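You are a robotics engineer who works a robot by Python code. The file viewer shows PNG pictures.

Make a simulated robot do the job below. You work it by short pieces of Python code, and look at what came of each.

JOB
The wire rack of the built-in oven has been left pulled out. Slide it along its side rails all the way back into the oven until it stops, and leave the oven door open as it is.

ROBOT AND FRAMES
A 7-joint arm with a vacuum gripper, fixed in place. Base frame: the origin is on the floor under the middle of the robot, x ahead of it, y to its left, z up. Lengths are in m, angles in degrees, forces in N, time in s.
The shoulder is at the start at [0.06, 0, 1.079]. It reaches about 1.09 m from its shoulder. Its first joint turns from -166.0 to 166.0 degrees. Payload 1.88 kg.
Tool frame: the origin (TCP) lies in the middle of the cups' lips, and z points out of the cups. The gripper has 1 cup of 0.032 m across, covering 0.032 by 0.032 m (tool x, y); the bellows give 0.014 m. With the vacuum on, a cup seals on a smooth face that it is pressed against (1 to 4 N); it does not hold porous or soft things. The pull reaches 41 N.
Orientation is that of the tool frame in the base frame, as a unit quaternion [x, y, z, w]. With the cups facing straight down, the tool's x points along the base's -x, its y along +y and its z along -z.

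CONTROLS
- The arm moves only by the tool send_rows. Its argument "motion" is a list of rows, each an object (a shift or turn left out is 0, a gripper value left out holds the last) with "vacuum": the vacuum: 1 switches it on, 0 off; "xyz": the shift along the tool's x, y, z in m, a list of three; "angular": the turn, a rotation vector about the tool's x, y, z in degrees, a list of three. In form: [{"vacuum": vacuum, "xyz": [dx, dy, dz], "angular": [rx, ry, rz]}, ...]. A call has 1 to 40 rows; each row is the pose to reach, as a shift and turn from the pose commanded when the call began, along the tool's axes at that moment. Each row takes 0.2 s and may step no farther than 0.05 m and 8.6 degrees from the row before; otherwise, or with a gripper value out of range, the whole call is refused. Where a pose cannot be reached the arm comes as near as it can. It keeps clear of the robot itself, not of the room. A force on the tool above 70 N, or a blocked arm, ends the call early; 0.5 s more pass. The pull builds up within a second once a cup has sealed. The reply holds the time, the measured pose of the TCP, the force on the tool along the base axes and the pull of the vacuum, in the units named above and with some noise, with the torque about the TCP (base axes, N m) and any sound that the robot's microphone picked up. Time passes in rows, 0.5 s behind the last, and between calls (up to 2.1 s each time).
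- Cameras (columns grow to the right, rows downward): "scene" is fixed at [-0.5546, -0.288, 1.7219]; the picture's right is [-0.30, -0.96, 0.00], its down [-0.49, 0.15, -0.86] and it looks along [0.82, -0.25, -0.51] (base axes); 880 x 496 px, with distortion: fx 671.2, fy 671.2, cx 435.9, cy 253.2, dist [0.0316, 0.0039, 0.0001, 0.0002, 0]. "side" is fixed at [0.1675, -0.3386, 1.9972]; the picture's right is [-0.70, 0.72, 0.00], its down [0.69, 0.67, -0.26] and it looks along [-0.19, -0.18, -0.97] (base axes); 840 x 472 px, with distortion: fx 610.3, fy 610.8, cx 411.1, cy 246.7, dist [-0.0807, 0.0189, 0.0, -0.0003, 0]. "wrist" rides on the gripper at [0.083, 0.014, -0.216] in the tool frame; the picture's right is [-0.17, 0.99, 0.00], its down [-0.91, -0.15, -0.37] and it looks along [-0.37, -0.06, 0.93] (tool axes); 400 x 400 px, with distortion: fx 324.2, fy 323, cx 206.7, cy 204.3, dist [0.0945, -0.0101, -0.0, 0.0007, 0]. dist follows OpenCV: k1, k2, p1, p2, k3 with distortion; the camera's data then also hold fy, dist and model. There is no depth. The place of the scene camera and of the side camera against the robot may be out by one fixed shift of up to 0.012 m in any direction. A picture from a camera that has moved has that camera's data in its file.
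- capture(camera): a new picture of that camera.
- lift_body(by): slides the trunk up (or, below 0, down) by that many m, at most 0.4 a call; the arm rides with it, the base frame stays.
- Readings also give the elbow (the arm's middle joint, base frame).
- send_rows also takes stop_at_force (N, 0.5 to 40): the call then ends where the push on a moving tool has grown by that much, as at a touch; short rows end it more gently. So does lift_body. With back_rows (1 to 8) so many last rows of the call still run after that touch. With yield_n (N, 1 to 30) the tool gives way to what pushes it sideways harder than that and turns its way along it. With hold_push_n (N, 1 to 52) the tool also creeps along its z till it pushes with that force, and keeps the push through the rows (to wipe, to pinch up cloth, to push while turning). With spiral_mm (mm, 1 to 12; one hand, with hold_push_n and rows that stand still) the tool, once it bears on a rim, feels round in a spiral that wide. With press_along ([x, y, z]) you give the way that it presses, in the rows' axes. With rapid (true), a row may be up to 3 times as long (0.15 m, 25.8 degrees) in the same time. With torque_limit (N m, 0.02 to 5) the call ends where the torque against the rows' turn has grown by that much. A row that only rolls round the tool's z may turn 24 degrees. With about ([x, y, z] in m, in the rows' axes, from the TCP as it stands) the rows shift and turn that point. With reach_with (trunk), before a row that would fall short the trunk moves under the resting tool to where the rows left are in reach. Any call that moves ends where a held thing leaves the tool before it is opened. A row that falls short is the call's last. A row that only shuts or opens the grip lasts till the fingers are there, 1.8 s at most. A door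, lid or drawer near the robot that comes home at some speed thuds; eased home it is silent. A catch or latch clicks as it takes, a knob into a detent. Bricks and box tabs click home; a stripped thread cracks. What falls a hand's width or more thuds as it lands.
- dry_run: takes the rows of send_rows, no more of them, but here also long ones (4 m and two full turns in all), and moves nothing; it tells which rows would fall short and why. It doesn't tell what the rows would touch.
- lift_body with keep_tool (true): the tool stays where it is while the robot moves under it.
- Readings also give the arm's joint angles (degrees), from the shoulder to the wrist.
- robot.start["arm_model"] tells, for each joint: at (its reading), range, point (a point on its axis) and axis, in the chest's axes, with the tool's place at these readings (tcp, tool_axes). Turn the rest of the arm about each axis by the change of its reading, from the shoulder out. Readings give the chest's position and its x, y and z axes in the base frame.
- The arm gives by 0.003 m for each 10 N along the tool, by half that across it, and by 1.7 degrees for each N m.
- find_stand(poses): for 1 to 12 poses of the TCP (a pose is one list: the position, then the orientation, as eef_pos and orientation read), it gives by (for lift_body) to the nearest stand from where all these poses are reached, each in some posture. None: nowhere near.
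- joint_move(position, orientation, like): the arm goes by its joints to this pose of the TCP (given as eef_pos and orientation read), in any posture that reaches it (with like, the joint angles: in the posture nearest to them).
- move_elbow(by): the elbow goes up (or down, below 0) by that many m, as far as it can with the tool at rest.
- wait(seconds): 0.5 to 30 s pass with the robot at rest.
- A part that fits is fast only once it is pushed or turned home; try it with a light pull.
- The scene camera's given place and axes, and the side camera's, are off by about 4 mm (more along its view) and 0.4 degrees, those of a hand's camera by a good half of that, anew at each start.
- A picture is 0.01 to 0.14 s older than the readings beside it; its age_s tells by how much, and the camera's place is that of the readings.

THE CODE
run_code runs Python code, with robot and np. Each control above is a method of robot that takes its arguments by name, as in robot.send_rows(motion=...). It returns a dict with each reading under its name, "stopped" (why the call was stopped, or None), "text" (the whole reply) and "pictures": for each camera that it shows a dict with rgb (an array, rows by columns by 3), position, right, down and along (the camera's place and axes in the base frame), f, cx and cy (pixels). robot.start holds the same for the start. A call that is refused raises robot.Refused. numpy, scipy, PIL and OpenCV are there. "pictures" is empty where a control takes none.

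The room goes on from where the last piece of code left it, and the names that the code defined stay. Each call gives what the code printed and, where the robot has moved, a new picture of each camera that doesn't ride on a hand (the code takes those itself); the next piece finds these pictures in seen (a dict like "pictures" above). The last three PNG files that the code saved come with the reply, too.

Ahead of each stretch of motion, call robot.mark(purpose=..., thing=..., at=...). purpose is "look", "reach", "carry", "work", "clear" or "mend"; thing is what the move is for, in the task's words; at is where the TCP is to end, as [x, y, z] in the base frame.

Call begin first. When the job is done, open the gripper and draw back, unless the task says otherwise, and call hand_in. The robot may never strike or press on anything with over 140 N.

Request:
begin()

```text
The code runs in /workdir/runs/start0.
clock: 0.0
eef_pos: [-0.0408, -0.3886, 1.3601]
orientation: [-0.001, 1.0, 0.0, 0.0]
ft_force: [-0.1, -0.3, -0.2]
ft_torque: [0.01, -0.02, 0.0]
pull: 0.1
joint angles: [104.5, 10.3, -12.4, 68.3, -62.3, 150.6, -166.8]
elbow: [0.0437, -0.0643, 1.4754]
trunk travel left (down, up): [-0.522, 0.068]
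chest position: [-0.0004, -0.0002, 1.0814]
chest axes: [[1.0, 0.0, 0.0003], [0.0, 1.0, 0.0001], [-0.0003, -0.0001, 1.0]]
at 0 s; pictures: scene, side
```

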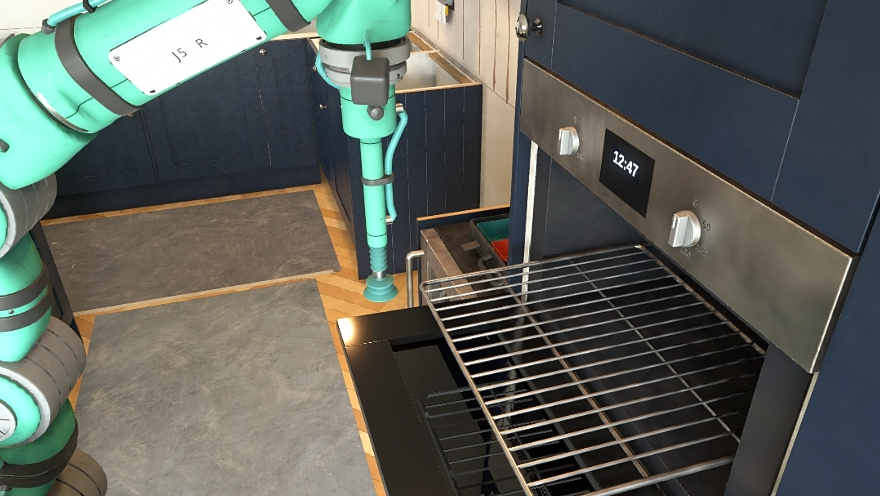

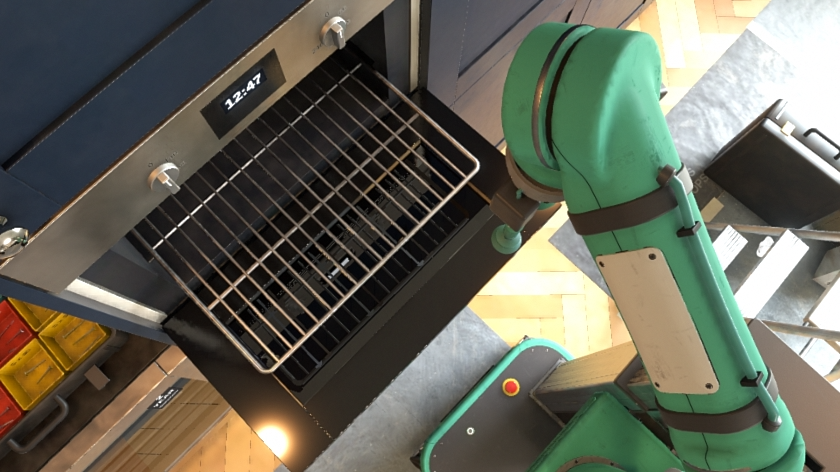

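```python
from PIL import Image
import cv2
S=robot.start
print(S.keys())
for k,p in S['pictures'].items():
    print(k,{a:b for a,b in p.items() if a!='rgb'})
    Image.fromarray(p['rgb']).resize((p['rgb'].shape[1]*2,p['rgb'].shape[0]*2),Image.LANCZOS).save(k+'.png')
print(S['arm_model'])
w=robot.capture(camera='wrist')
print(w['text'])
p=w['pictures']['wrist']
print({a:b for a,b in p.items() if a!='rgb'})
Image.fromarray(p['rgb']).resize((800,800),Image.LANCZOS).save('wrist.png')
```

```text
dict_keys(['stopped', 'text', 'clock', 'eef_pos', 'orientation', 'ft_force', 'ft_torque', 'pull', 'joint angles', 'elbow', 'trunk travel left (down, up)', 'chest position', 'chest axes', 'pictures', 'arm_model'])
scene {'position': array([-0.5546, -0.288 ,  1.7219]), 'right': array([-0.2953, -0.9554,  0.    ]), 'down': array([-0.4902,  0.1515, -0.8583]), 'along': array([ 0.8201, -0.2535, -0.5131]), 'f': 671.2, 'cx': 435.9, 'cy': 253.2, 'fy': 671.2, 'dist': array([0.0316, 0.0039, 0.0001, 0.0002, 0.    ]), 'model': 'radial', 'age_s': 0.112}
wrist {'position': array([-0.1242, -0.3754,  1.5774]), 'right': array([1.655e-01, 9.862e-01, 3.000e-04]), 'down': array([ 0.9139, -0.1534,  0.3757]), 'along': array([ 0.3705, -0.062 , -0.9268]), 'f': 324.2, 'cx': 206.7, 'cy': 204.3, 'fy': 323.0, 'dist': array([ 0.0945, -0.0101, -0.    ,  0.0007,  0.    ]), 'model': 'radial', 'age_s': 0.13}
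side {'position': array([ 0.1675, -0.3386,  1.9972]), 'right': array([-0.6984,  0.7157,  0.    ]), 'down': array([ 0.6912,  0.6744, -0.2597]), 'along': array([-0.1859, -0.1814, -0.9657]), 'f': 610.3, 'cx': 411.1, 'cy': 246.7, 'fy': 610.8, 'dist': array([-0.0807,  0.0189,  0.    , -0.0003,  0.    ]), 'model': 'radial', 'age_s': 0.107}
{'at': [104.52, 10.28, -12.38, 68.33, -62.32, 150.6, -166.84], 'range': [[-164.0, 164.0], [-84.0, 118.0], [-26.0, 95.0], [2.0, 147.0], [-164.0, 164.0], [-164.0, 164.0], [-172.0, 172.0]], 'point': [[0.0603, 0.0001, -0.1748], [0.0603, 0.0001, -0.0018], [0.0515, -0.0341, 0.1933], [0.0435, -0.0653, 0.3928], [0.0194, -0.1583, 0.4784], [-0.0402, -0.3887, 0.5833], [-0.0403, -0.3887, 0.5133]], 'axis': [[-0.0003, -0.0001, -1.0], [0.968, -0.2508, -0.0003], [0.968, -0.2508, -0.0003], [0.968, -0.2508, -0.0003], [-0.2294, -0.8858, 0.4033], [0.197, -0.8433, -0.5], [-0.0002, -0.0002, -1.0]], 'slides': [False, False, False, False, False, False, False], 'tcp': [-0.0403, -0.3887, 0.2773], 'tool_axes': [[-1.0, 0.0001, 0.0002], [0.0001, 1.0, -0.0002], [-0.0002, -0.0002, -1.0]]}
taken
{'position': array([-0.1242, -0.3754,  1.5774]), 'right': array([1.655e-01, 9.862e-01, 3.000e-04]), 'down': array([ 0.9139, -0.1534,  0.3757]), 'along': array([ 0.3705, -0.062 , -0.9268]), 'f': 324.2, 'cx': 206.7, 'cy': 204.3, 'fy': 323.0, 'dist': array([ 0.0945, -0.0101, -0.    ,  0.0007,  0.    ]), 'model': 'radial', 'age_s': 0.13}
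at 0 s; pictures: scene.png, side.png, wrist.png
```

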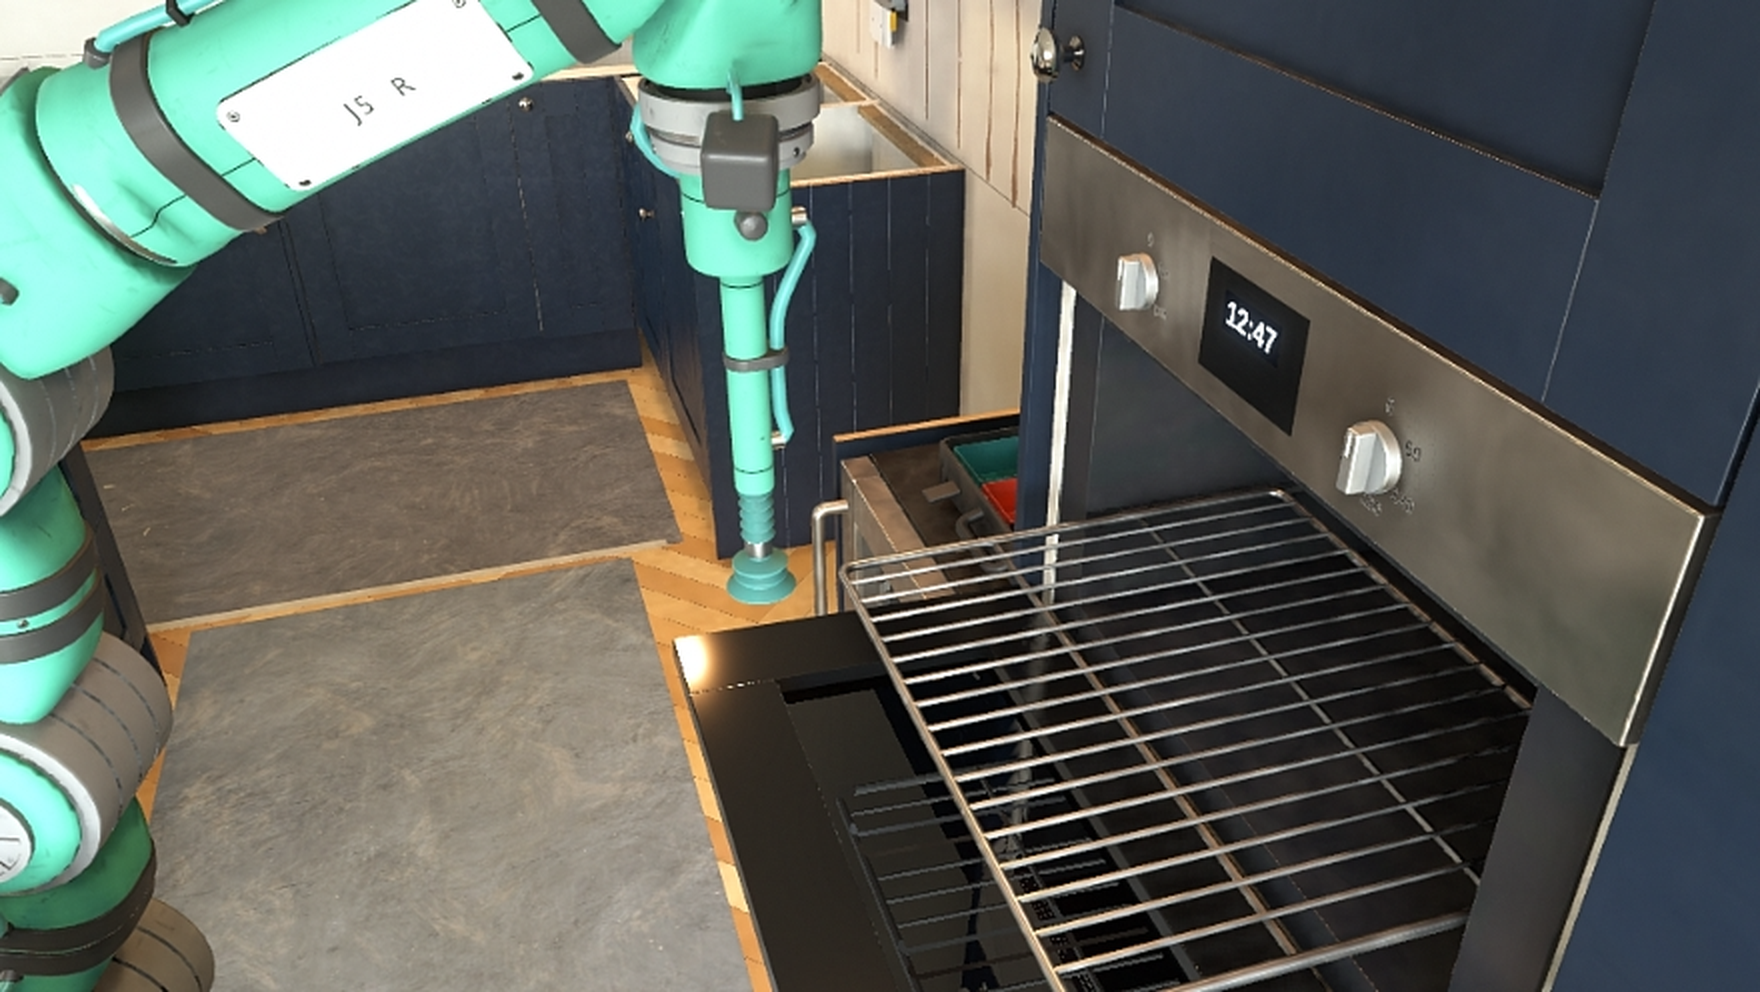

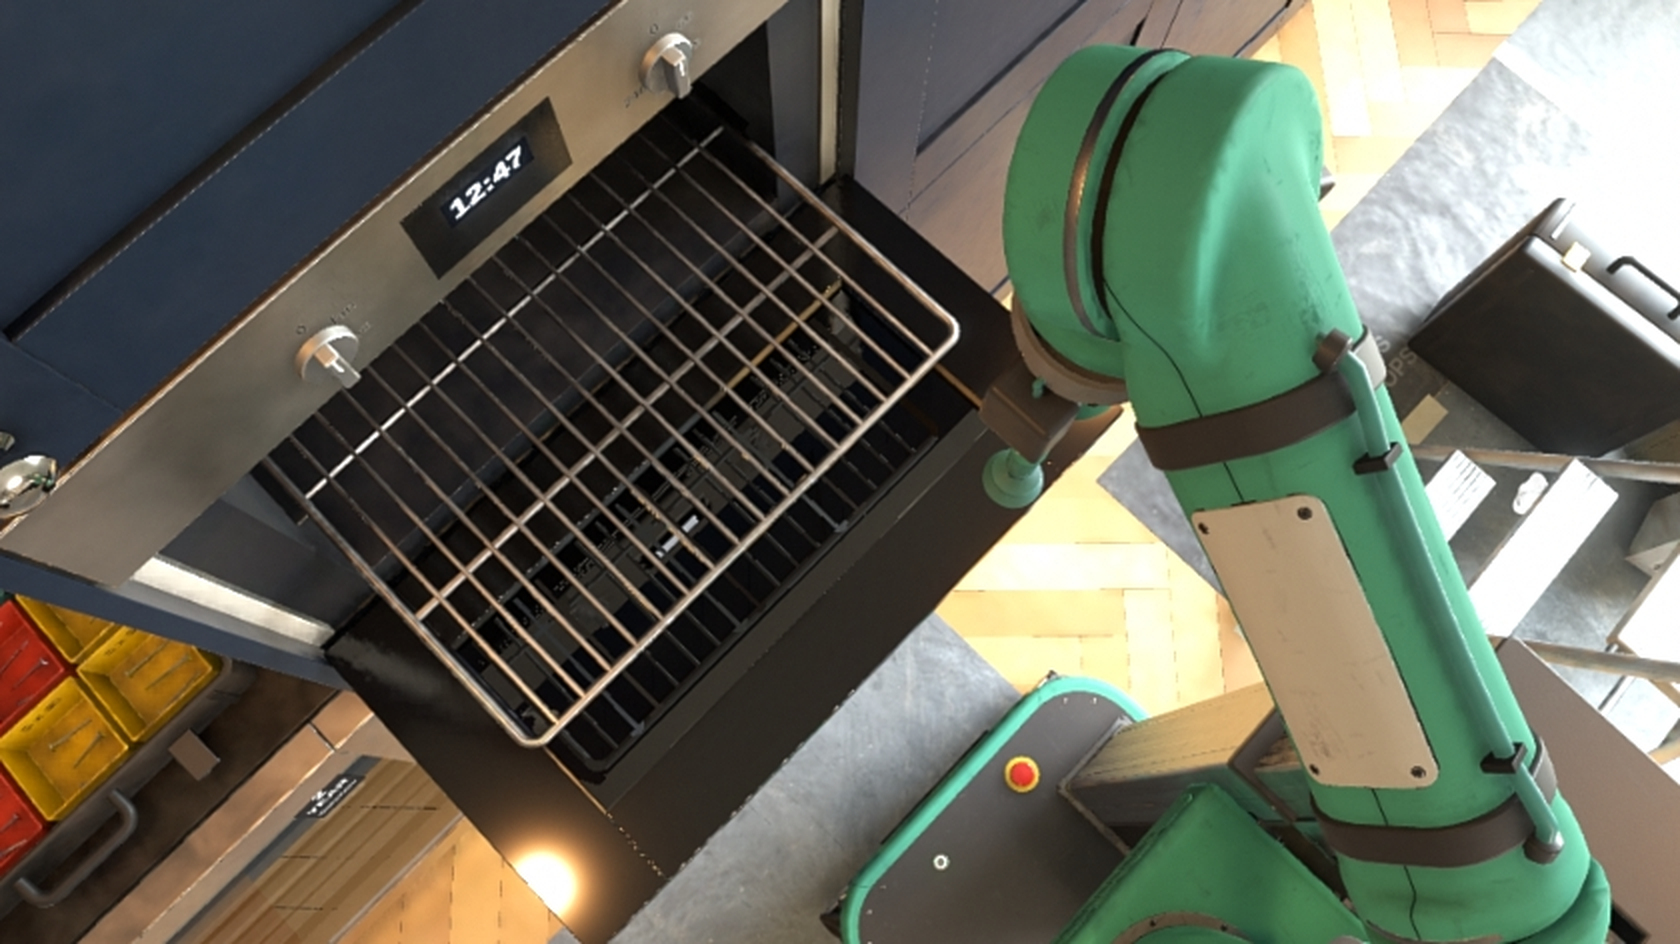

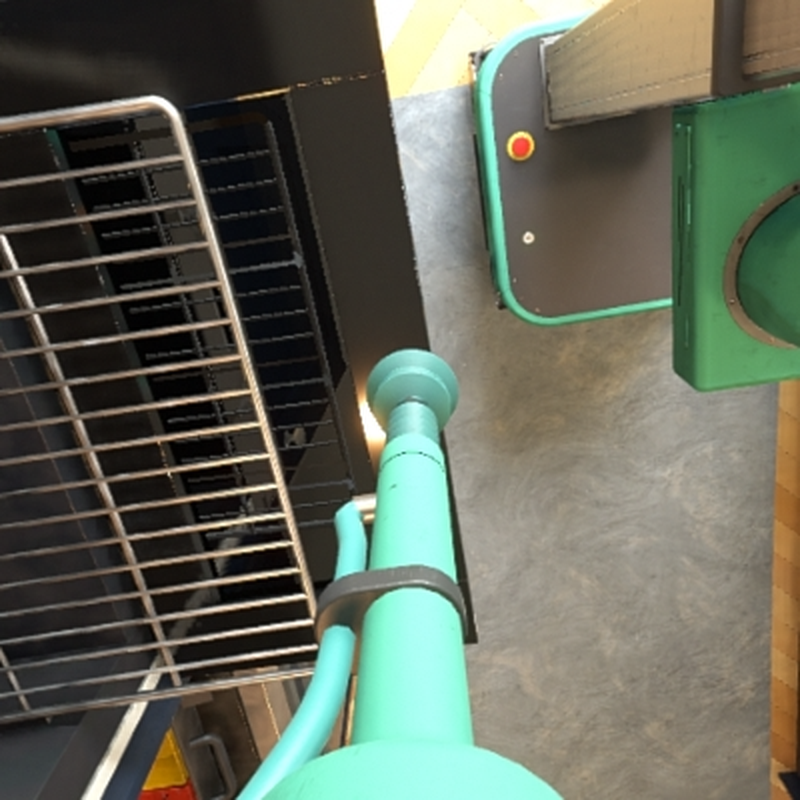

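```python
P0=dict(S['pictures']); P0['wrist']=p
def K(c): return np.array([[c['f'],0,c['cx']],[0,c.get('fy',c['f']),c['cy']],[0,0,1]])
def Rm(c): return np.array([c['right'],c['down'],c['along']])
def ray(c,uv):
    q=cv2.undistortPoints(np.array([[uv]],float),K(c),np.array(c['dist']))[0,0]
    d=Rm(c).T@np.array([q[0],q[1],1]); return np.array(c['position']),d/np.linalg.norm(d)
def proj(c,X):
    X=np.atleast_2d(X).astype(float); Y=(X-c['position'])@Rm(c).T
    return cv2.projectPoints(Y,np.zeros(3),np.zeros(3),K(c),np.array(c['dist']))[0][:,0]
def tri(obs):
    A=np.zeros((3,3));b=np.zeros(3)
    for c,uv in obs:
        o,d=ray(c,uv);M=np.eye(3)-np.outer(d,d);A+=M;b+=M@o
    X=np.linalg.solve(A,b)
    return X.round(4),[ (proj(c,X)[0]-uv).round(1).tolist() for c,uv in obs]
def onplane(c,uv,ax,val):
    o,d=ray(c,uv);return o+d*(val-o[ax])/d[ax]
h=lambda u,v:((u+.5)/2-.5,(v+.5)/2-.5)
sc,sd,wr=P0['scene'],P0['side'],P0['wrist']
print('far front corner',tri([(sc,h(845,570)),(sd,h(535,745))]))
print('near front corner',tri([(wr,h(170,106)),(sd,h(957,330))]))
print('knob L',tri([(sc,h(1122,283)),(sd,h(348,375))]))
print('knob R',tri([(sc,h(1347,462)),(sd,h(682,80))]))
print('disp TL',tri([(sc,h(1212,257)),(sd,h(401,223))]))
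print('disp BL',tri([(sc,h(1199,364)),(sd,h(439,279))]))
print('disp TR',tri([(sc,h(1310,320)),(sd,h(549,97))]))
print('disp BR',tri([(sc,h(1290,435)),(sd,h(573,163))]))
print('panel BL',tri([(sc,h(1041,262)),(sd,h(120,586))]))
print('door corner',tri([(sc,h(673,640)),(wr,h(478,642))]))
print('cup',tri([(sc,h(761,588)),(sd,h(1012,479)),(wr,h(413,392))]), S['eef_pos'])
def crop(c,box,s,name):
    im=Image.fromarray(c['rgb']).crop(box); im.resize((im.width*s,im.height*s),Image.BICUBIC).save(name)
crop(sc,(400,200,800,496),4,'a.png')
crop(sd,(100,20,500,400),4,'b.png')
```

```text
far front corner (array([ 0.2689, -0.5172,  1.1541]), [[-2.2, 0.5], [-1.5, -2.1]])
near front corner (array([-0.168 , -0.5212,  1.1207]), [[0.6, 0.2], [-0.2, -0.5]])
knob L (array([ 0.1799, -0.6798,  1.3994]), [[-2.8, 1.4], [-1.9, -3.3]])
knob R (array([-0.0672, -0.6807,  1.3983]), [[-3.1, 1.5], [-1.1, -2.8]])
disp TL (array([ 0.1074, -0.6992,  1.4409]), [[-1.9, 1.1], [-1.1, -2.2]])
disp BL (array([ 0.1076, -0.7006,  1.372 ]), [[-1.8, 0.9], [-1.0, -1.9]])
disp TR (array([ 0.0055, -0.6986,  1.442 ]), [[-2.6, 1.4], [-1.1, -2.6]])
disp BR (array([ 0.0057, -0.6994,  1.374 ]), [[-2.4, 1.2], [-1.1, -2.3]])
panel BL (array([ 0.3511, -0.7025,  1.3509]), [[-1.1, 0.5], [-0.9, -1.4]])
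door corner (array([ 0.3211, -0.39  ,  1.0803]), [[-1.2, -0.2], [-1.0, -0.3]])
cup (array([-0.0373, -0.3911,  1.3588]), [[-1.6, 4.2], [2.1, -2.8], [-1.1, 8.1]]) [-0.0408, -0.3886, 1.3601]
at 0 s; pictures: a.png, b.png
```

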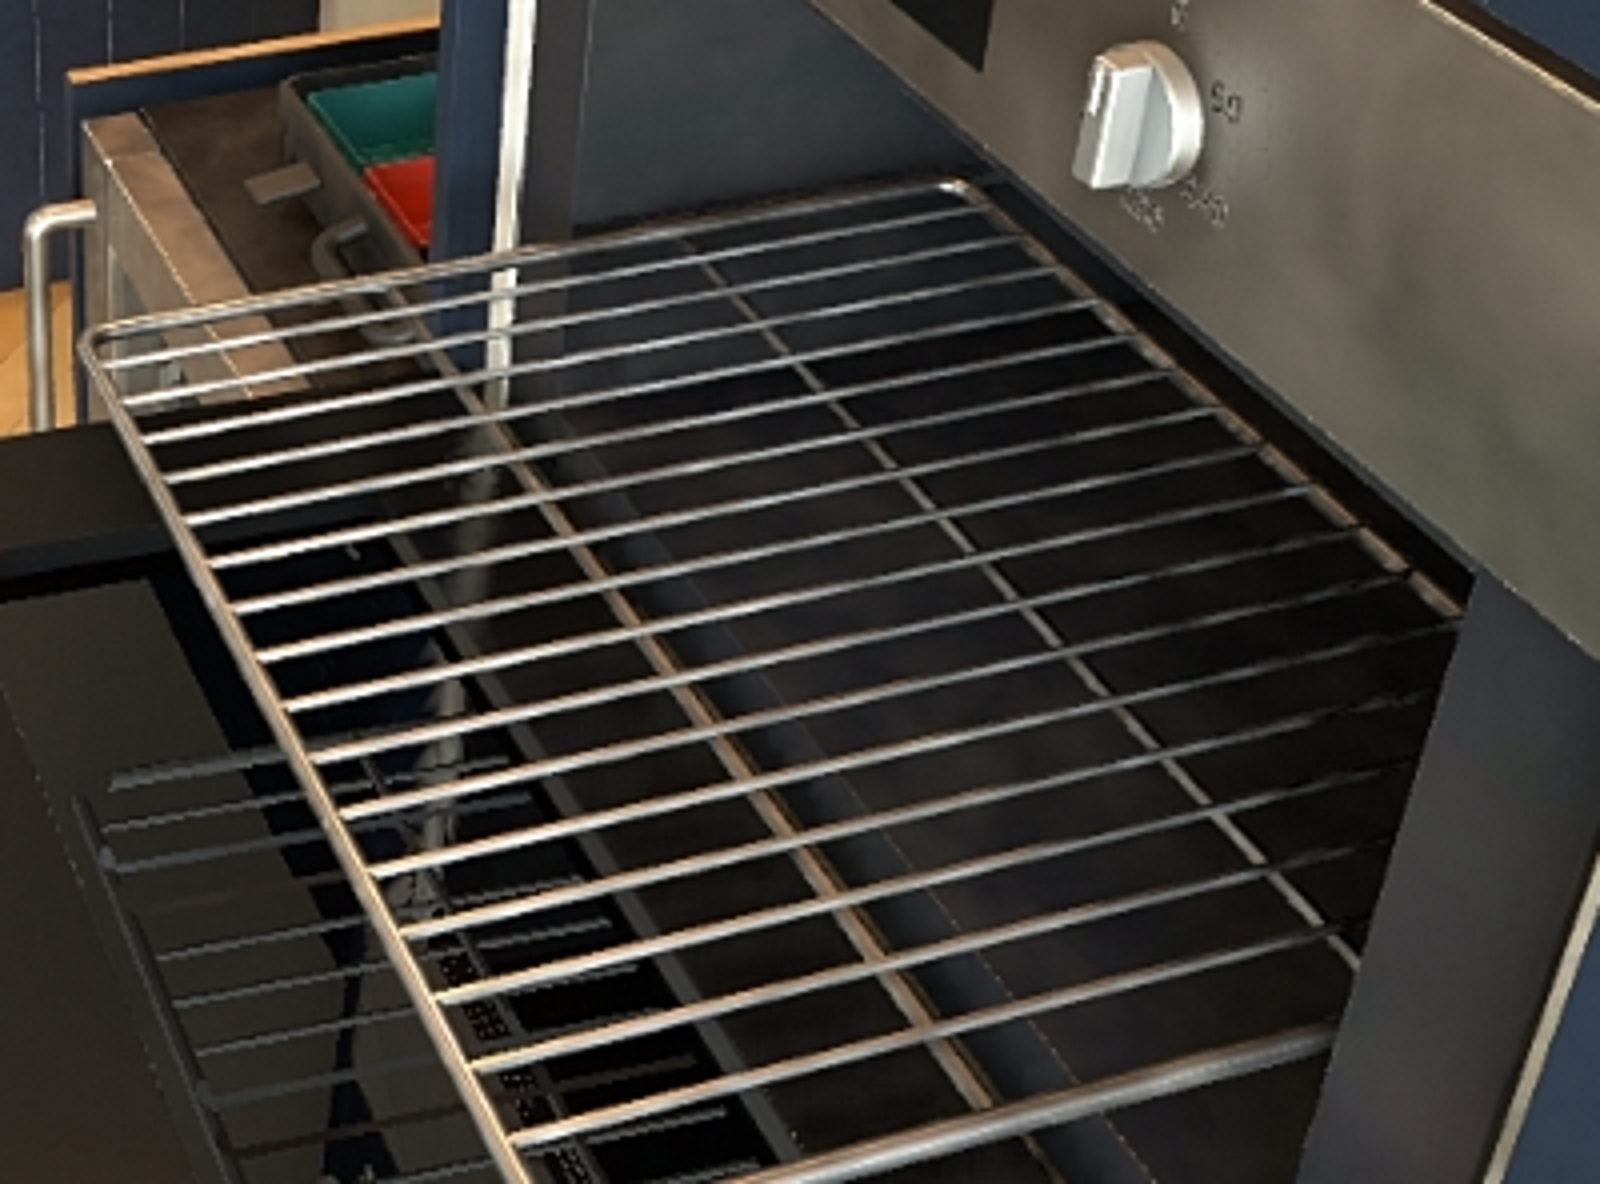

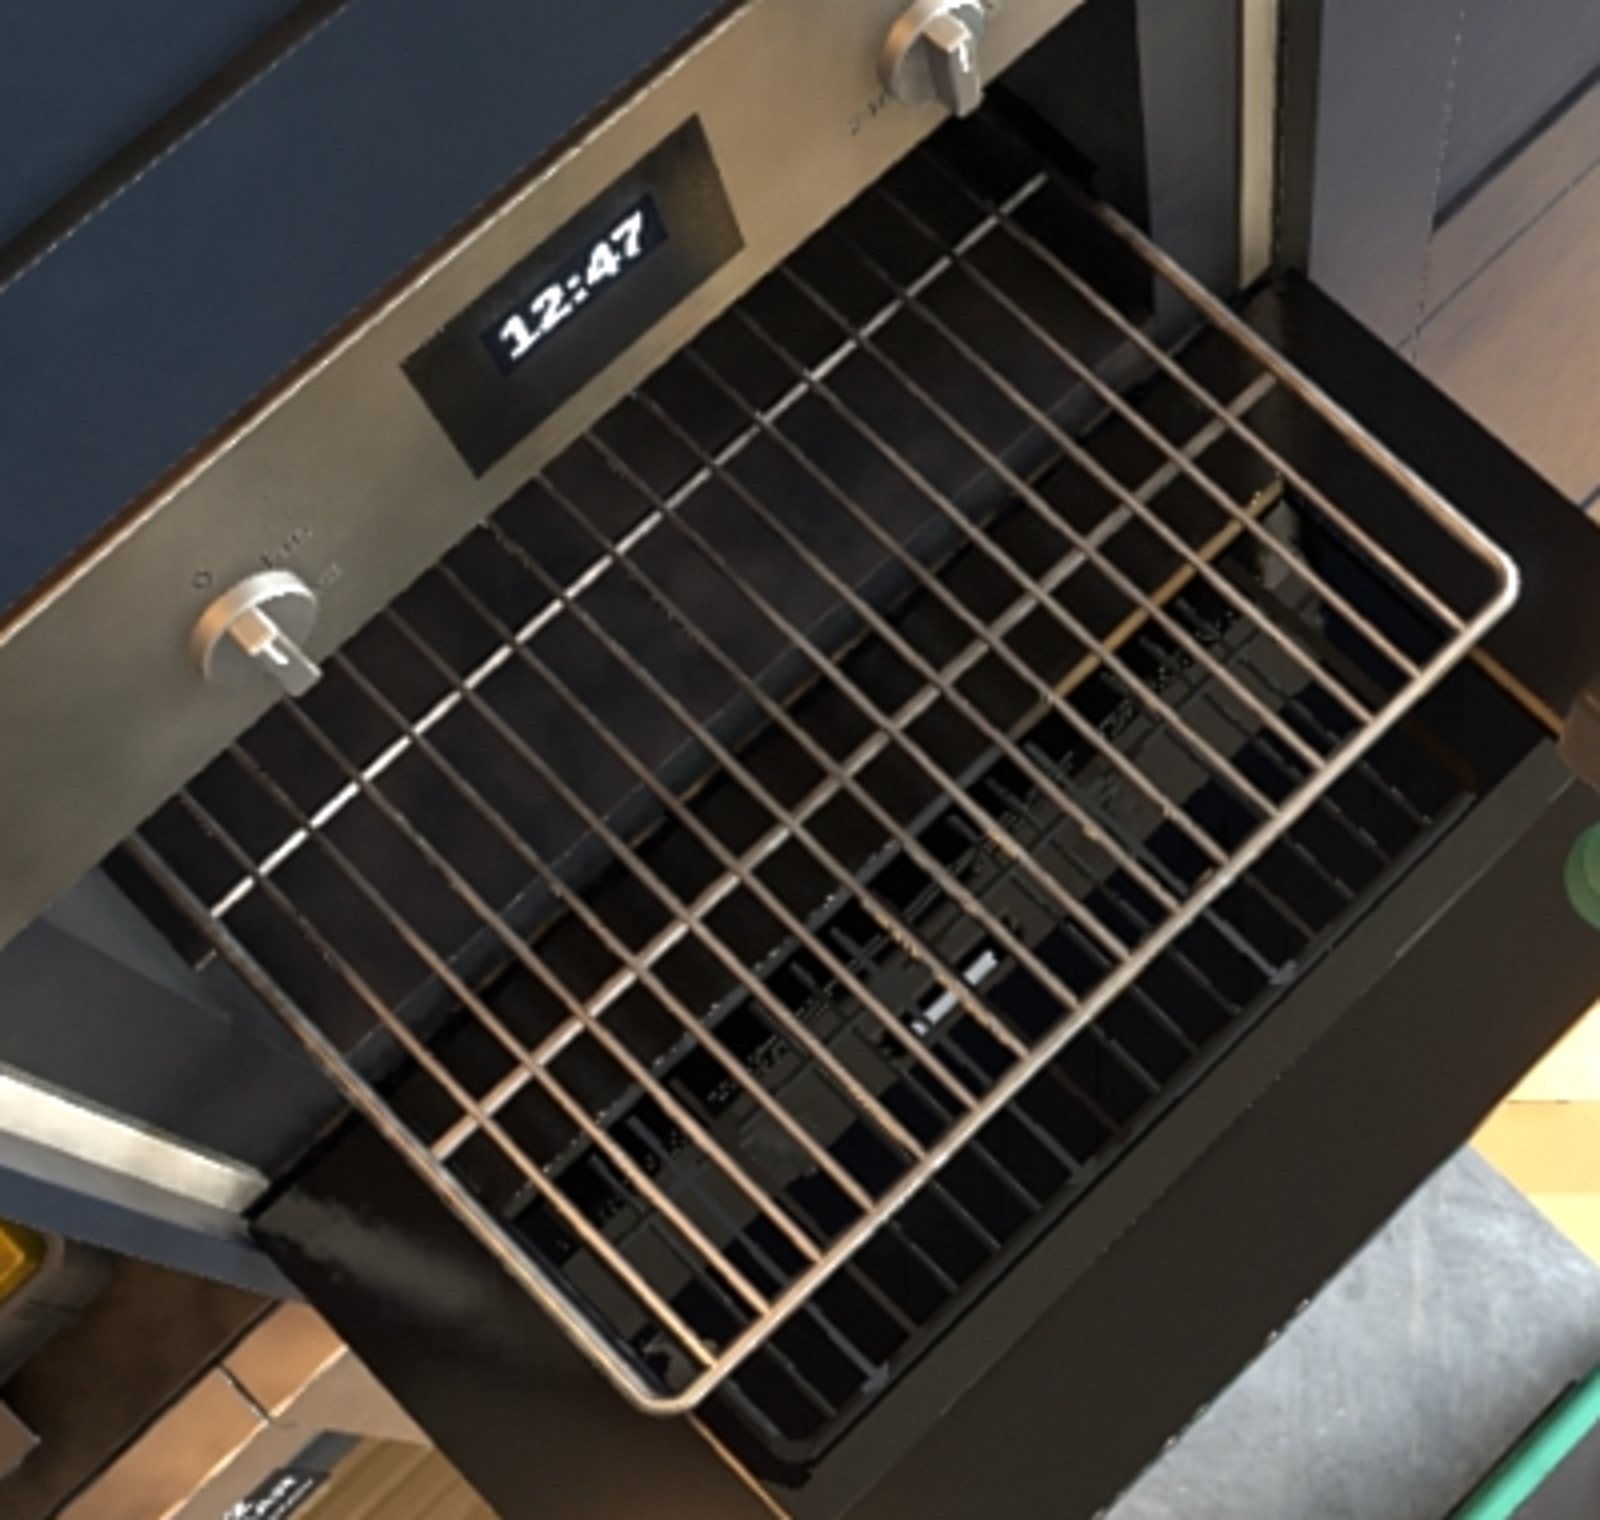

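```python
crop(wr,(0,30,260,380),4,'a.png')
crop(sc,(340,230,420,320),10,'b.png')
crop(sd,(470,200,550,280),10,'c.png')
def circ(c,r,z=0,n=60): 
    t=np.linspace(0,2*np.pi,n); return np.array(c)+np.c_[r*np.cos(t),r*np.sin(t),z+0*t]
for nm,c in (('sc',sc),('sd',sd),('wr',wr)):
    u=proj(c,circ(S['eef_pos'],0.016)); print(nm,u.min(0),u.max(0),proj(c,S['eef_pos']))
```

```text
sc [359.79165844 289.79166267] [393.87940483 309.2320029 ] [[376.86598157 299.30174883]]
sd [497.17964325 221.41266772] [526.43883988 249.66256233] [[511.82706105 235.44862973]]
wr [185.46222522 178.36733201] [229.95104123 219.72328088] [[207.70095619 199.59511244]]
at 0 s; pictures: a.png, b.png, c.png
```

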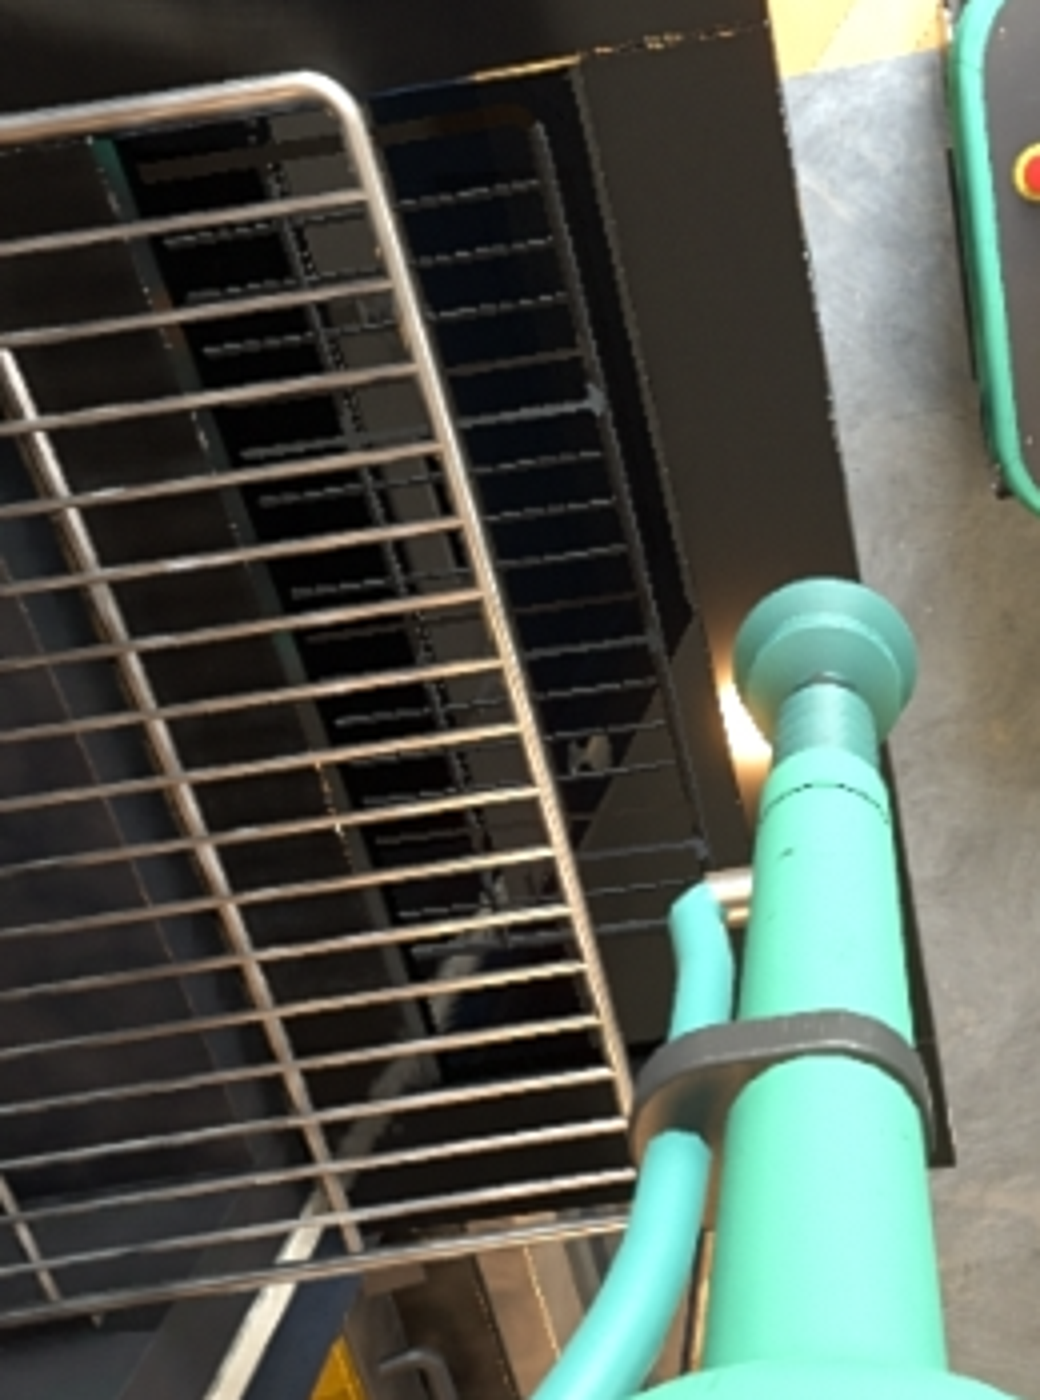

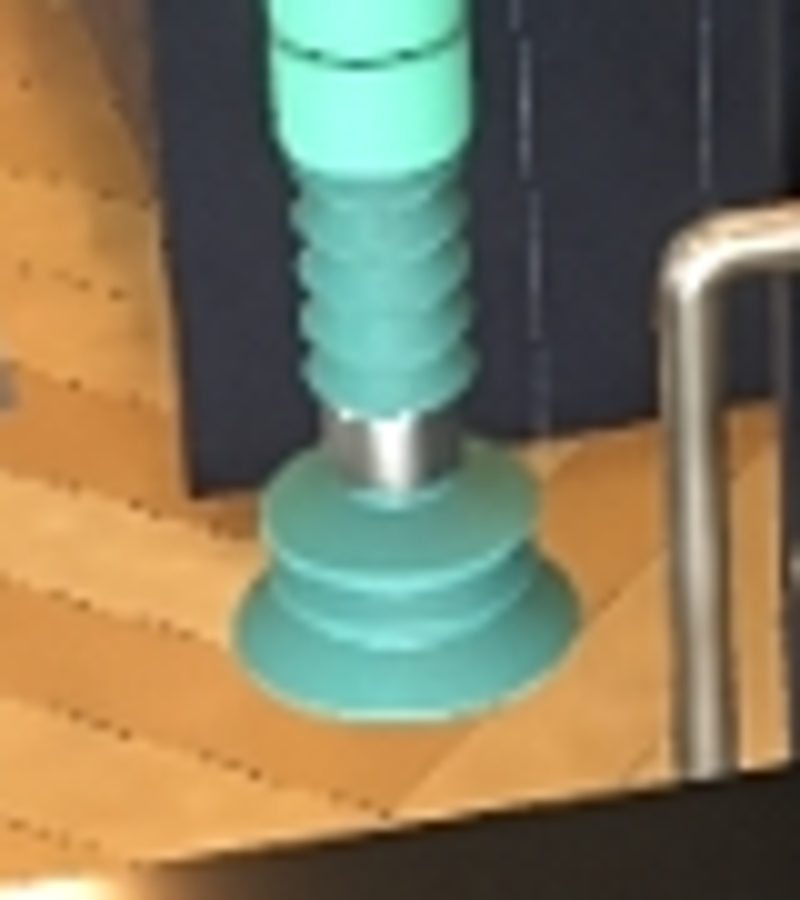

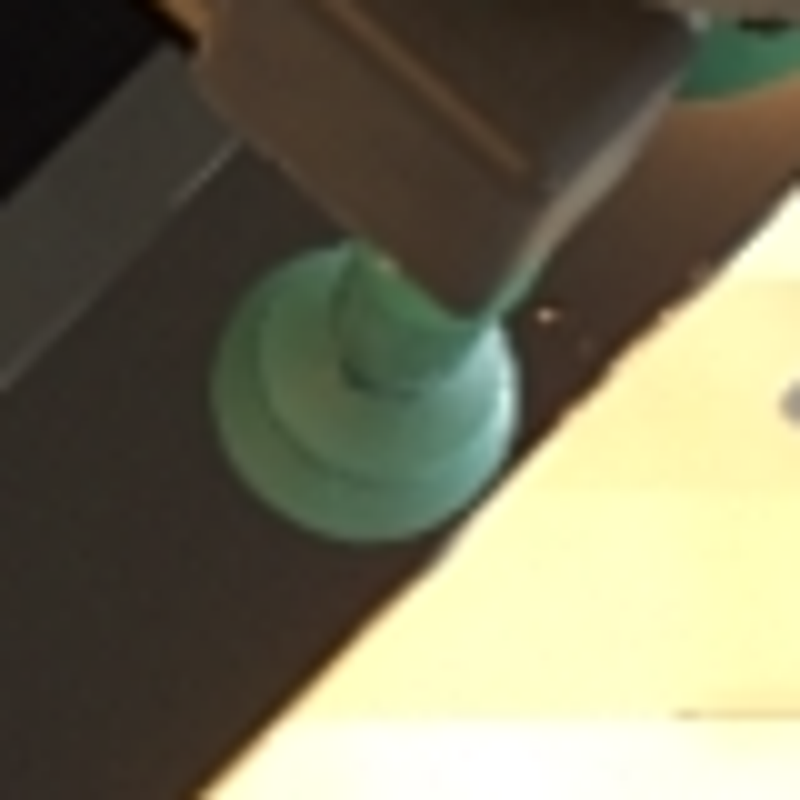

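```python
from scipy.optimize import least_squares
from scipy.spatial.transform import Rotation as Ro, Slerp
def un(pts,o,s): return (np.array(pts,float)+.5)/s-.5+o
J_sd=un([(716,1367),(770,1315),(823,1263),(876,1212),(928,1161),(980,1110),(1031,1060),(1081,1010),(1132,961),(1181,913),(1230,865),(1279,817),(1327,770),(1374,724),(1421,677),(1467,632)],(100,20),4)+0.5
J_sc=un([(97,367),(116,404),(136,442),(157,483),(178,524),(200,568),(223,613),(248,661),(274,711),(301,763),(329,818),(359,877),(391,938),(425,1003),(461,1071),(499,1143)],(400,200),4)
J_wr=un([(375,196),(400,284),(425,368),(448,447),(470,522),(490,593),(509,662),(527,727),(544,790),(561,850),(577,909),(592,965),(605,1019),(618,1071)],(0,30),4)[::-1]  # wires 3..16
cup_obs={'scene':un((407,626),(340,230),10),'side':un((364,394),(470,200),10),'wrist':un((826,663),(0,30),4)}
free=[ [('scene',h(1212,257)),('side',un((402,366),(100,20),4))],[('scene',h(1199,364)),('side',un((477,479),(100,20),4))],[('scene',h(1310,320)),('side',un((697,113),(100,20),4))],[('scene',h(1290,435)),('side',un((746,244),(100,20),4))],
 [('scene',h(673,640)),('wrist',un((955,1167),(0,30),4))]]
def adj(c,d):
    c=dict(c);R=Ro.from_rotvec(d[3:]);c['position']=c['position']+d[:3]
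    for k in('right','down','along'):c[k]=R.apply(c[k])
    return c
def unpack(v):
    sh=np.r_[v[18:21],0,0,0]
    return {'scene':adj(sc,v[:6]+sh),'side':adj(sd,v[6:12]+sh),'wrist':adj(wr,v[12:18])}
def res(v):
    C=unpack(v);r=[]
    s=np.r_[[.004]*3,[np.radians(.35)]*3]
    r+=[v[:6]/s,v[6:12]/s,v[12:18]/(s*.6),v[18:21]/.006]
    x0,y0,z0,sp,yaw=v[21:26]
    W=np.array([x0,y0,z0])+np.outer((7.5-np.arange(16))*sp,[np.cos(yaw),np.sin(yaw),0])
    r+=[(proj(C['side'],W)-J_sd).ravel()/1,(proj(C['scene'],W)-J_sc).ravel()/1,(proj(C['wrist'],W[2:])-J_wr).ravel()/1]
    for k in C:r.append((proj(C[k],S['eef_pos'])[0]-cup_obs[k])/.8)
    for i,o in enumerate(free):
        for k,uv in o:r.append((proj(C[k],v[26+3*i:29+3*i])[0]-uv)/.6)
    return np.concatenate(r)
v0=np.r_[np.zeros(21),.05,-.517,1.15,.025,0,np.concatenate([tri([(P0[k],uv) for k,uv in o])[0] for o in free])]
sol=least_squares(res,v0,x_scale=.01);v=sol.x
sg=np.sqrt(np.diag(np.linalg.inv(sol.jac.T@sol.jac)))
np.set_printoptions(precision=4,suppress=True,linewidth=150)
print(sol.cost,v[:21]);print(v[21:26],sg[21:26]);print(v[26:].reshape(-1,3))
C=unpack(v);z0=v[23]
print('rear far corner',onplane(C['scene'],un((955,183),(400,200),4),2,z0),'rear bar',onplane(C['scene'],un((1380,552),(400,200),4),2,z0))
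print('side bars',onplane(C['side'],un((440,1170),(100,20),4),2,z0),onplane(C['side'],un((1400,470),(100,20),4),2,z0),onplane(C['side'],un((1120,225),(100,20),4),2,z0))
print('panel BL',tri([(C['scene'],h(1041,262)),(C['side'],h(120,586))]))
print('door win corner',tri([(C['wrist'],un((578,62),(0,30),4)),(C['side'],un((1563,730),(100,20),4))]))
print('door seam far',tri([(C['scene'],h(692,692)),(C['side'],h(667,878))]))
```

```text
3.7641108466633395 [-0.0014  0.0008 -0.0022  0.0029 -0.0037  0.0018 -0.0011  0.0002  0.0011 -0.0014  0.0012 -0.0003  0.003   0.0005  0.0002  0.0002  0.0002 -0.0002
 -0.0057  0.0022 -0.0025]
[ 0.0527 -0.5096  1.1561  0.0249 -0.0029] [0.0014 0.0013 0.0028 0.0002 0.0034]
[[ 0.1005 -0.6955  1.439 ]
 [ 0.101  -0.697   1.3701]
 [-0.0013 -0.6954  1.44  ]
 [-0.0015 -0.6958  1.3724]
 [ 0.3526 -0.3895  1.0513]]
rear far corner [ 0.2651 -0.8883  1.1561] rear bar [ 0.0062 -0.8894  1.1561]
side bars [ 0.2623 -0.6306  1.1561] [-0.1646 -0.5726  1.1561] [-0.1647 -0.7218  1.1561]
panel BL (array([ 0.3435, -0.6981,  1.3501]), [[0.4, -0.2], [0.4, 0.5]])
door win corner (array([-0.1705, -0.4679,  1.0398]), [[-5.8, 0.7], [3.5, 3.7]])
door seam far (array([ 0.2697, -0.3907,  1.0594]), [[-0.0, -0.0], [-0.1, -0.1]])
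at 0 s; pictures: none, as the robot has not moved
```

```python
AM=S['arm_model']
q0=np.array(AM['at']);PT=np.array(AM['point']);AX=np.array(AM['axis']);AX/=np.linalg.norm(AX,axis=1)[:,None];RG=np.array(AM['range'])
def fk(q,cz=1.0814):
    R=np.eye(3);t=np.zeros(3);pts=[]
    for i in range(7):
        pts.append(R@PT[i]+t)
        Ri=Ro.from_rotvec(AX[i]*np.radians(q[i]-q0[i])).as_matrix()
        t=t+R@(PT[i]-Ri@PT[i]);R=R@Ri
    o=np.array([0,0,cz])
    return R@np.array(AM['tcp'])+t+o,R@np.array(AM['tool_axes']).T,np.array(pts)+o
def ik(pos,R,qi,cz=1.0814,w=1e-4):
    def f(q):
        a,b,_=fk(q,cz);return np.r_[(a-pos),0.3*Ro.from_matrix(b@R.as_matrix().T).as_rotvec(),w*0.3*(q-qi)]
    s=least_squares(f,np.clip(qi,RG[:,0]+1.01,RG[:,1]-1.01),bounds=(RG[:,0]+1,RG[:,1]-1))
    return s.x,np.linalg.norm(s.fun[:6])
R0=Ro.from_quat(S['orientation']);p0=np.array(S['eef_pos'])
def Rpush(th,yaw=0,roll=0): return Ro.from_euler('z',yaw,degrees=True)*Ro.from_euler('x',-(90-th),degrees=True)*Ro.from_quat([0,1,0,0])*Ro.from_euler('z',roll,degrees=True)
def rows_from(pc,Rc,poses): return [{'xyz':Rc.inv().apply(np.array(a)-pc).tolist(),'angular':np.degrees((Rc.inv()*R).as_rotvec()).tolist()} for a,R in poses]
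for th in (0,10,20,30,45):
    R=Rpush(th)
    poses=[([.051,y,1.156],R) for y in(-.485,-.55,-.65,-.78)]
    print('TH',th,robot.dry_run(motion=rows_from(p0,R0,poses))['text'])
    print(robot.find_stand(poses=[list(a)+R.as_quat().tolist() for a,R in poses])['text'])
```

```text
TH 0 would fall short: row 1, 2, 3, 4 (row 1: joint 2, 7 at its end (1 is at the shoulder); short by 0.037 m and 14.0 degrees; another posture of the arm reaches the last pose; with reach_with the robot looks for a place from which the rows are in reach)
by: -0.1
TH 10 would fall short: row 1, 2, 3, 4 (row 1: joint 2, 7 at its end (1 is at the shoulder); short by 0.014 m and 5.0 degrees; another posture of the arm reaches the last pose; with reach_with the robot looks for a place from which the rows are in reach)
by: -0.1
TH 20 every row is in reach
by: 0.0
TH 30 every row is in reach
by: 0.0
TH 45 every row is in reach
by: 0.0
at 0 s; pictures: scene, side
```

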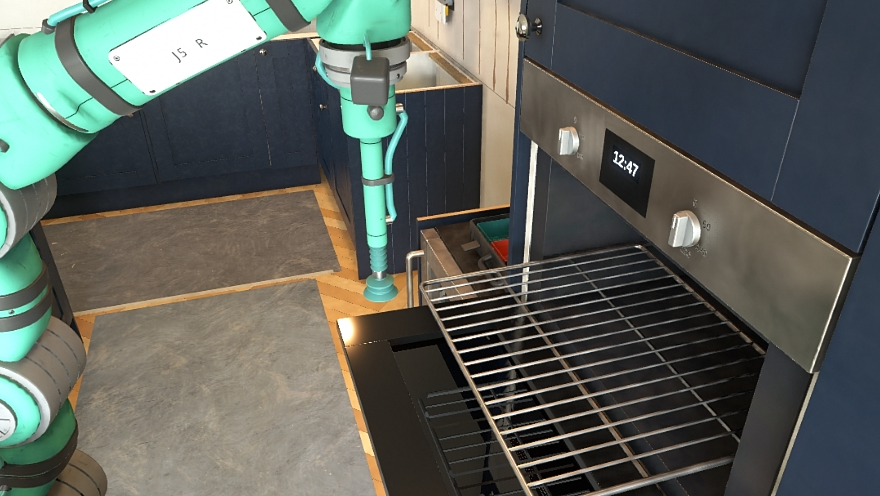

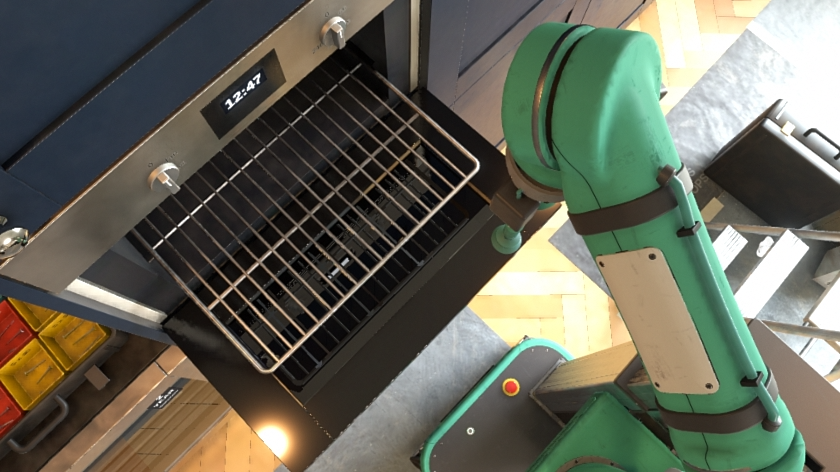

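```python
def path(pa,Ra,pb,Rb,n,ease=True):
    sl=Slerp([0,1],Ro.concatenate([Ra,Rb]));out=[]
    for i in range(1,n+1):
        s=i/n
        if ease:s=s*s*(3-2*s)
        out.append((np.array(pa)+(np.array(pb)-pa)*s,sl(s)))
    return out
np.set_printoptions(precision=3)
for th,roll in((20,0),(20,20),(20,-20),(15,20),(25,20)):
    R=Rpush(th,0,roll);q=q0.copy();print('th',th,roll)
    pp=path(p0,R0,[.051,-.48,1.156],R,8,False)+path(np.array([.051,-.48,1.156]),R,[.051,-.78,1.156],R,6,False)
    for i,(a,Rr) in enumerate(pp):
        q,e=ik(a,Rr,q)
        if i%2==1:print(a,q.round(0),round(e,4),fk(q)[2][3],fk(q)[2][5])
    print(robot.dry_run(motion=rows_from(p0,R0,pp))['text'])
```

```text
th 20 0
[-0.018 -0.411  1.309] [ 104.   -7.   -8.   92.  -28.  103. -136.] 0.0 [0.069 0.035 1.478] [-0.018 -0.319  1.601]
[ 0.005 -0.434  1.258] [ 102.  -22.   -2.  113.  -10.   67. -123.] 0.0 [0.085 0.114 1.461] [ 0.005 -0.259  1.509]
[ 0.028 -0.457  1.207] [  99.  -33.    5.  131.    8.   30. -117.] 0.0 [0.085 0.163 1.44 ] [ 0.028 -0.214  1.393]
[ 0.051 -0.48   1.156] [ 93. -39.  20. 142.  -8. -15. -76.] 0.0002 [0.068 0.15  1.435] [ 0.051 -0.192  1.261]
[ 0.051 -0.58   1.156] [ 92. -23.  23. 127.  -1. -20. -80.] 0.0 [0.062 0.036 1.46 ] [ 0.051 -0.292  1.261]
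[ 0.051 -0.68   1.156] [ 91.  -8.  23. 112.   0. -19. -81.] 0.0 [ 0.059 -0.062  1.457] [ 0.051 -0.392  1.261]
[ 0.051 -0.78   1.156] [ 91.   7.  20.  96.  -1. -15. -82.] 0.0 [ 0.058 -0.15   1.435] [ 0.051 -0.492  1.261]
every row is in reach
th 20 20
[-0.018 -0.411  1.309] [ 106.   -6.   -8.   91.  -26.  105. -134.] 0.0 [0.069 0.031 1.478] [-0.03  -0.32   1.601]
[ 0.005 -0.434  1.258] [ 106.  -21.   -2.  112.   -5.   69. -119.] 0.0 [0.091 0.109 1.462] [-0.012 -0.259  1.508]
[ 0.028 -0.457  1.207] [ 102.  -33.    6.  130.   18.   32. -114.] 0.0 [0.094 0.159 1.441] [ 0.015 -0.214  1.393]
[ 0.051 -0.48   1.156] [ 93. -38.  20. 142.  -7. -15. -56.] 0.0002 [0.068 0.15  1.435] [ 0.051 -0.192  1.261]
[ 0.051 -0.58   1.156] [ 92. -23.  23. 127.  -1. -20. -60.] 0.0 [0.062 0.036 1.46 ] [ 0.051 -0.292  1.261]
[ 0.051 -0.68   1.156] [ 91.  -8.  23. 112.   0. -19. -61.] 0.0 [ 0.059 -0.062  1.457] [ 0.051 -0.392  1.261]
[ 0.051 -0.78   1.156] [ 91.   7.  20.  96.  -1. -15. -62.] 0.0 [ 0.058 -0.15   1.435] [ 0.051 -0.492  1.261]
every row is in reach
th 20 -20
[-0.018 -0.411  1.309] [ 102.   -7.   -8.   92.  -31.  103. -138.] 0.0 [0.068 0.037 1.478] [-0.005 -0.32   1.601]
[ 0.005 -0.434  1.258] [  98.  -22.   -2.  113.  -16.   66. -126.] 0.0 [0.078 0.118 1.46 ] [ 0.022 -0.259  1.508]
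[ 0.028 -0.457  1.207] [  95.  -33.    5.  131.   -3.   29. -120.] 0.0 [0.076 0.166 1.439] [ 0.041 -0.214  1.393]
[ 0.051 -0.48   1.156] [ 93. -37.  18. 143.  -7. -16. -96.] 0.0001 [0.068 0.149 1.438] [ 0.051 -0.192  1.261]
[ 0.051 -0.58   1.156] [  92.  -22.   21.  128.   -1.  -20. -100.] 0.0 [0.062 0.035 1.462] [ 0.051 -0.292  1.261]
[ 0.051 -0.68   1.156] [  91.   -7.   21.  113.    1.  -20. -101.] 0.0 [ 0.059 -0.063  1.459] [ 0.051 -0.392  1.261]
[ 0.051 -0.78   1.156] [  91.    8.   18.   97.   -1.  -15. -102.] 0.0 [ 0.058 -0.15   1.436] [ 0.051 -0.492  1.261]
every row is in reach
th 15 20
[-0.018 -0.411  1.309] [ 106.   -7.   -8.   93.  -24.  103. -134.] 0.0 [0.071 0.037 1.478] [-0.031 -0.314  1.599]
[ 0.005 -0.434  1.258] [ 106.  -23.   -2.  114.   -2.   65. -120.] 0.0 [0.095 0.118 1.459] [-0.013 -0.248  1.5  ]
[ 0.028 -0.457  1.207] [ 103.  -35.    8.  132.   27.   28. -121.] 0.0 [0.098 0.168 1.435] [ 0.015 -0.203  1.377]
[ 0.051 -0.48   1.156] [ 93. -52.  39. 135.  -4. -20. -57.] 0.0002 [0.068 0.161 1.404] [ 0.051 -0.184  1.235]
[ 0.051 -0.58   1.156] [ 92. -36.  45. 118.   1. -25. -60.] 0.0 [0.062 0.047 1.43 ] [ 0.051 -0.284  1.235]
[ 0.051 -0.68   1.156] [ 91. -20.  45. 101.   2. -25. -61.] 0.0 [ 0.059 -0.053  1.429] [ 0.051 -0.384  1.235]
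[ 0.051 -0.78   1.156] [ 91.  -3.  41.  85.   2. -21. -62.] 0.0 [ 0.058 -0.142  1.41 ] [ 0.051 -0.484  1.235]
would fall short: row 11, 12 (row 11: joint 3, 7 at its end (1 is at the shoulder); short by 0.021 m and 1.0 degrees; another posture of the arm reaches the last pose; with reach_with the robot looks for a place from which the rows are in reach)
th 25 20
[-0.018 -0.411  1.309] [ 105.   -5.   -8.   90.  -27.  106. -134.] 0.0 [0.067 0.025 1.479] [-0.03  -0.326  1.603]
[ 0.005 -0.434  1.258] [ 105.  -19.   -3.  110.   -8.   72. -119.] 0.0 [0.086 0.099 1.466] [-0.011 -0.27   1.516]
[ 0.028 -0.457  1.207] [ 101.  -30.    4.  128.   10.   37. -109.] 0.0 [0.089 0.149 1.446] [ 0.016 -0.227  1.408]
[ 0.051 -0.48   1.156] [  93.  -56.   44.  124.   38.    4. -111.] 0.0001 [0.068 0.166 1.392] [ 0.051 -0.203  1.285]
[ 0.051 -0.58   1.156] [  92.  -47.   60.  101.   41.    3. -113.] 0.0 [0.062 0.064 1.399] [ 0.051 -0.303  1.285]
[ 0.051 -0.68   1.156] [  91.  -30.   60.   83.   41.    2. -113.] 0.0 [ 0.06  -0.036  1.402] [ 0.051 -0.403  1.285]
[ 0.051 -0.78   1.156] [  91.   -6.   46.   74.   40.    2. -111.] 0.0 [ 0.058 -0.137  1.404] [ 0.051 -0.503  1.285]
every row is in reach
at 0 s; pictures: scene, side
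```

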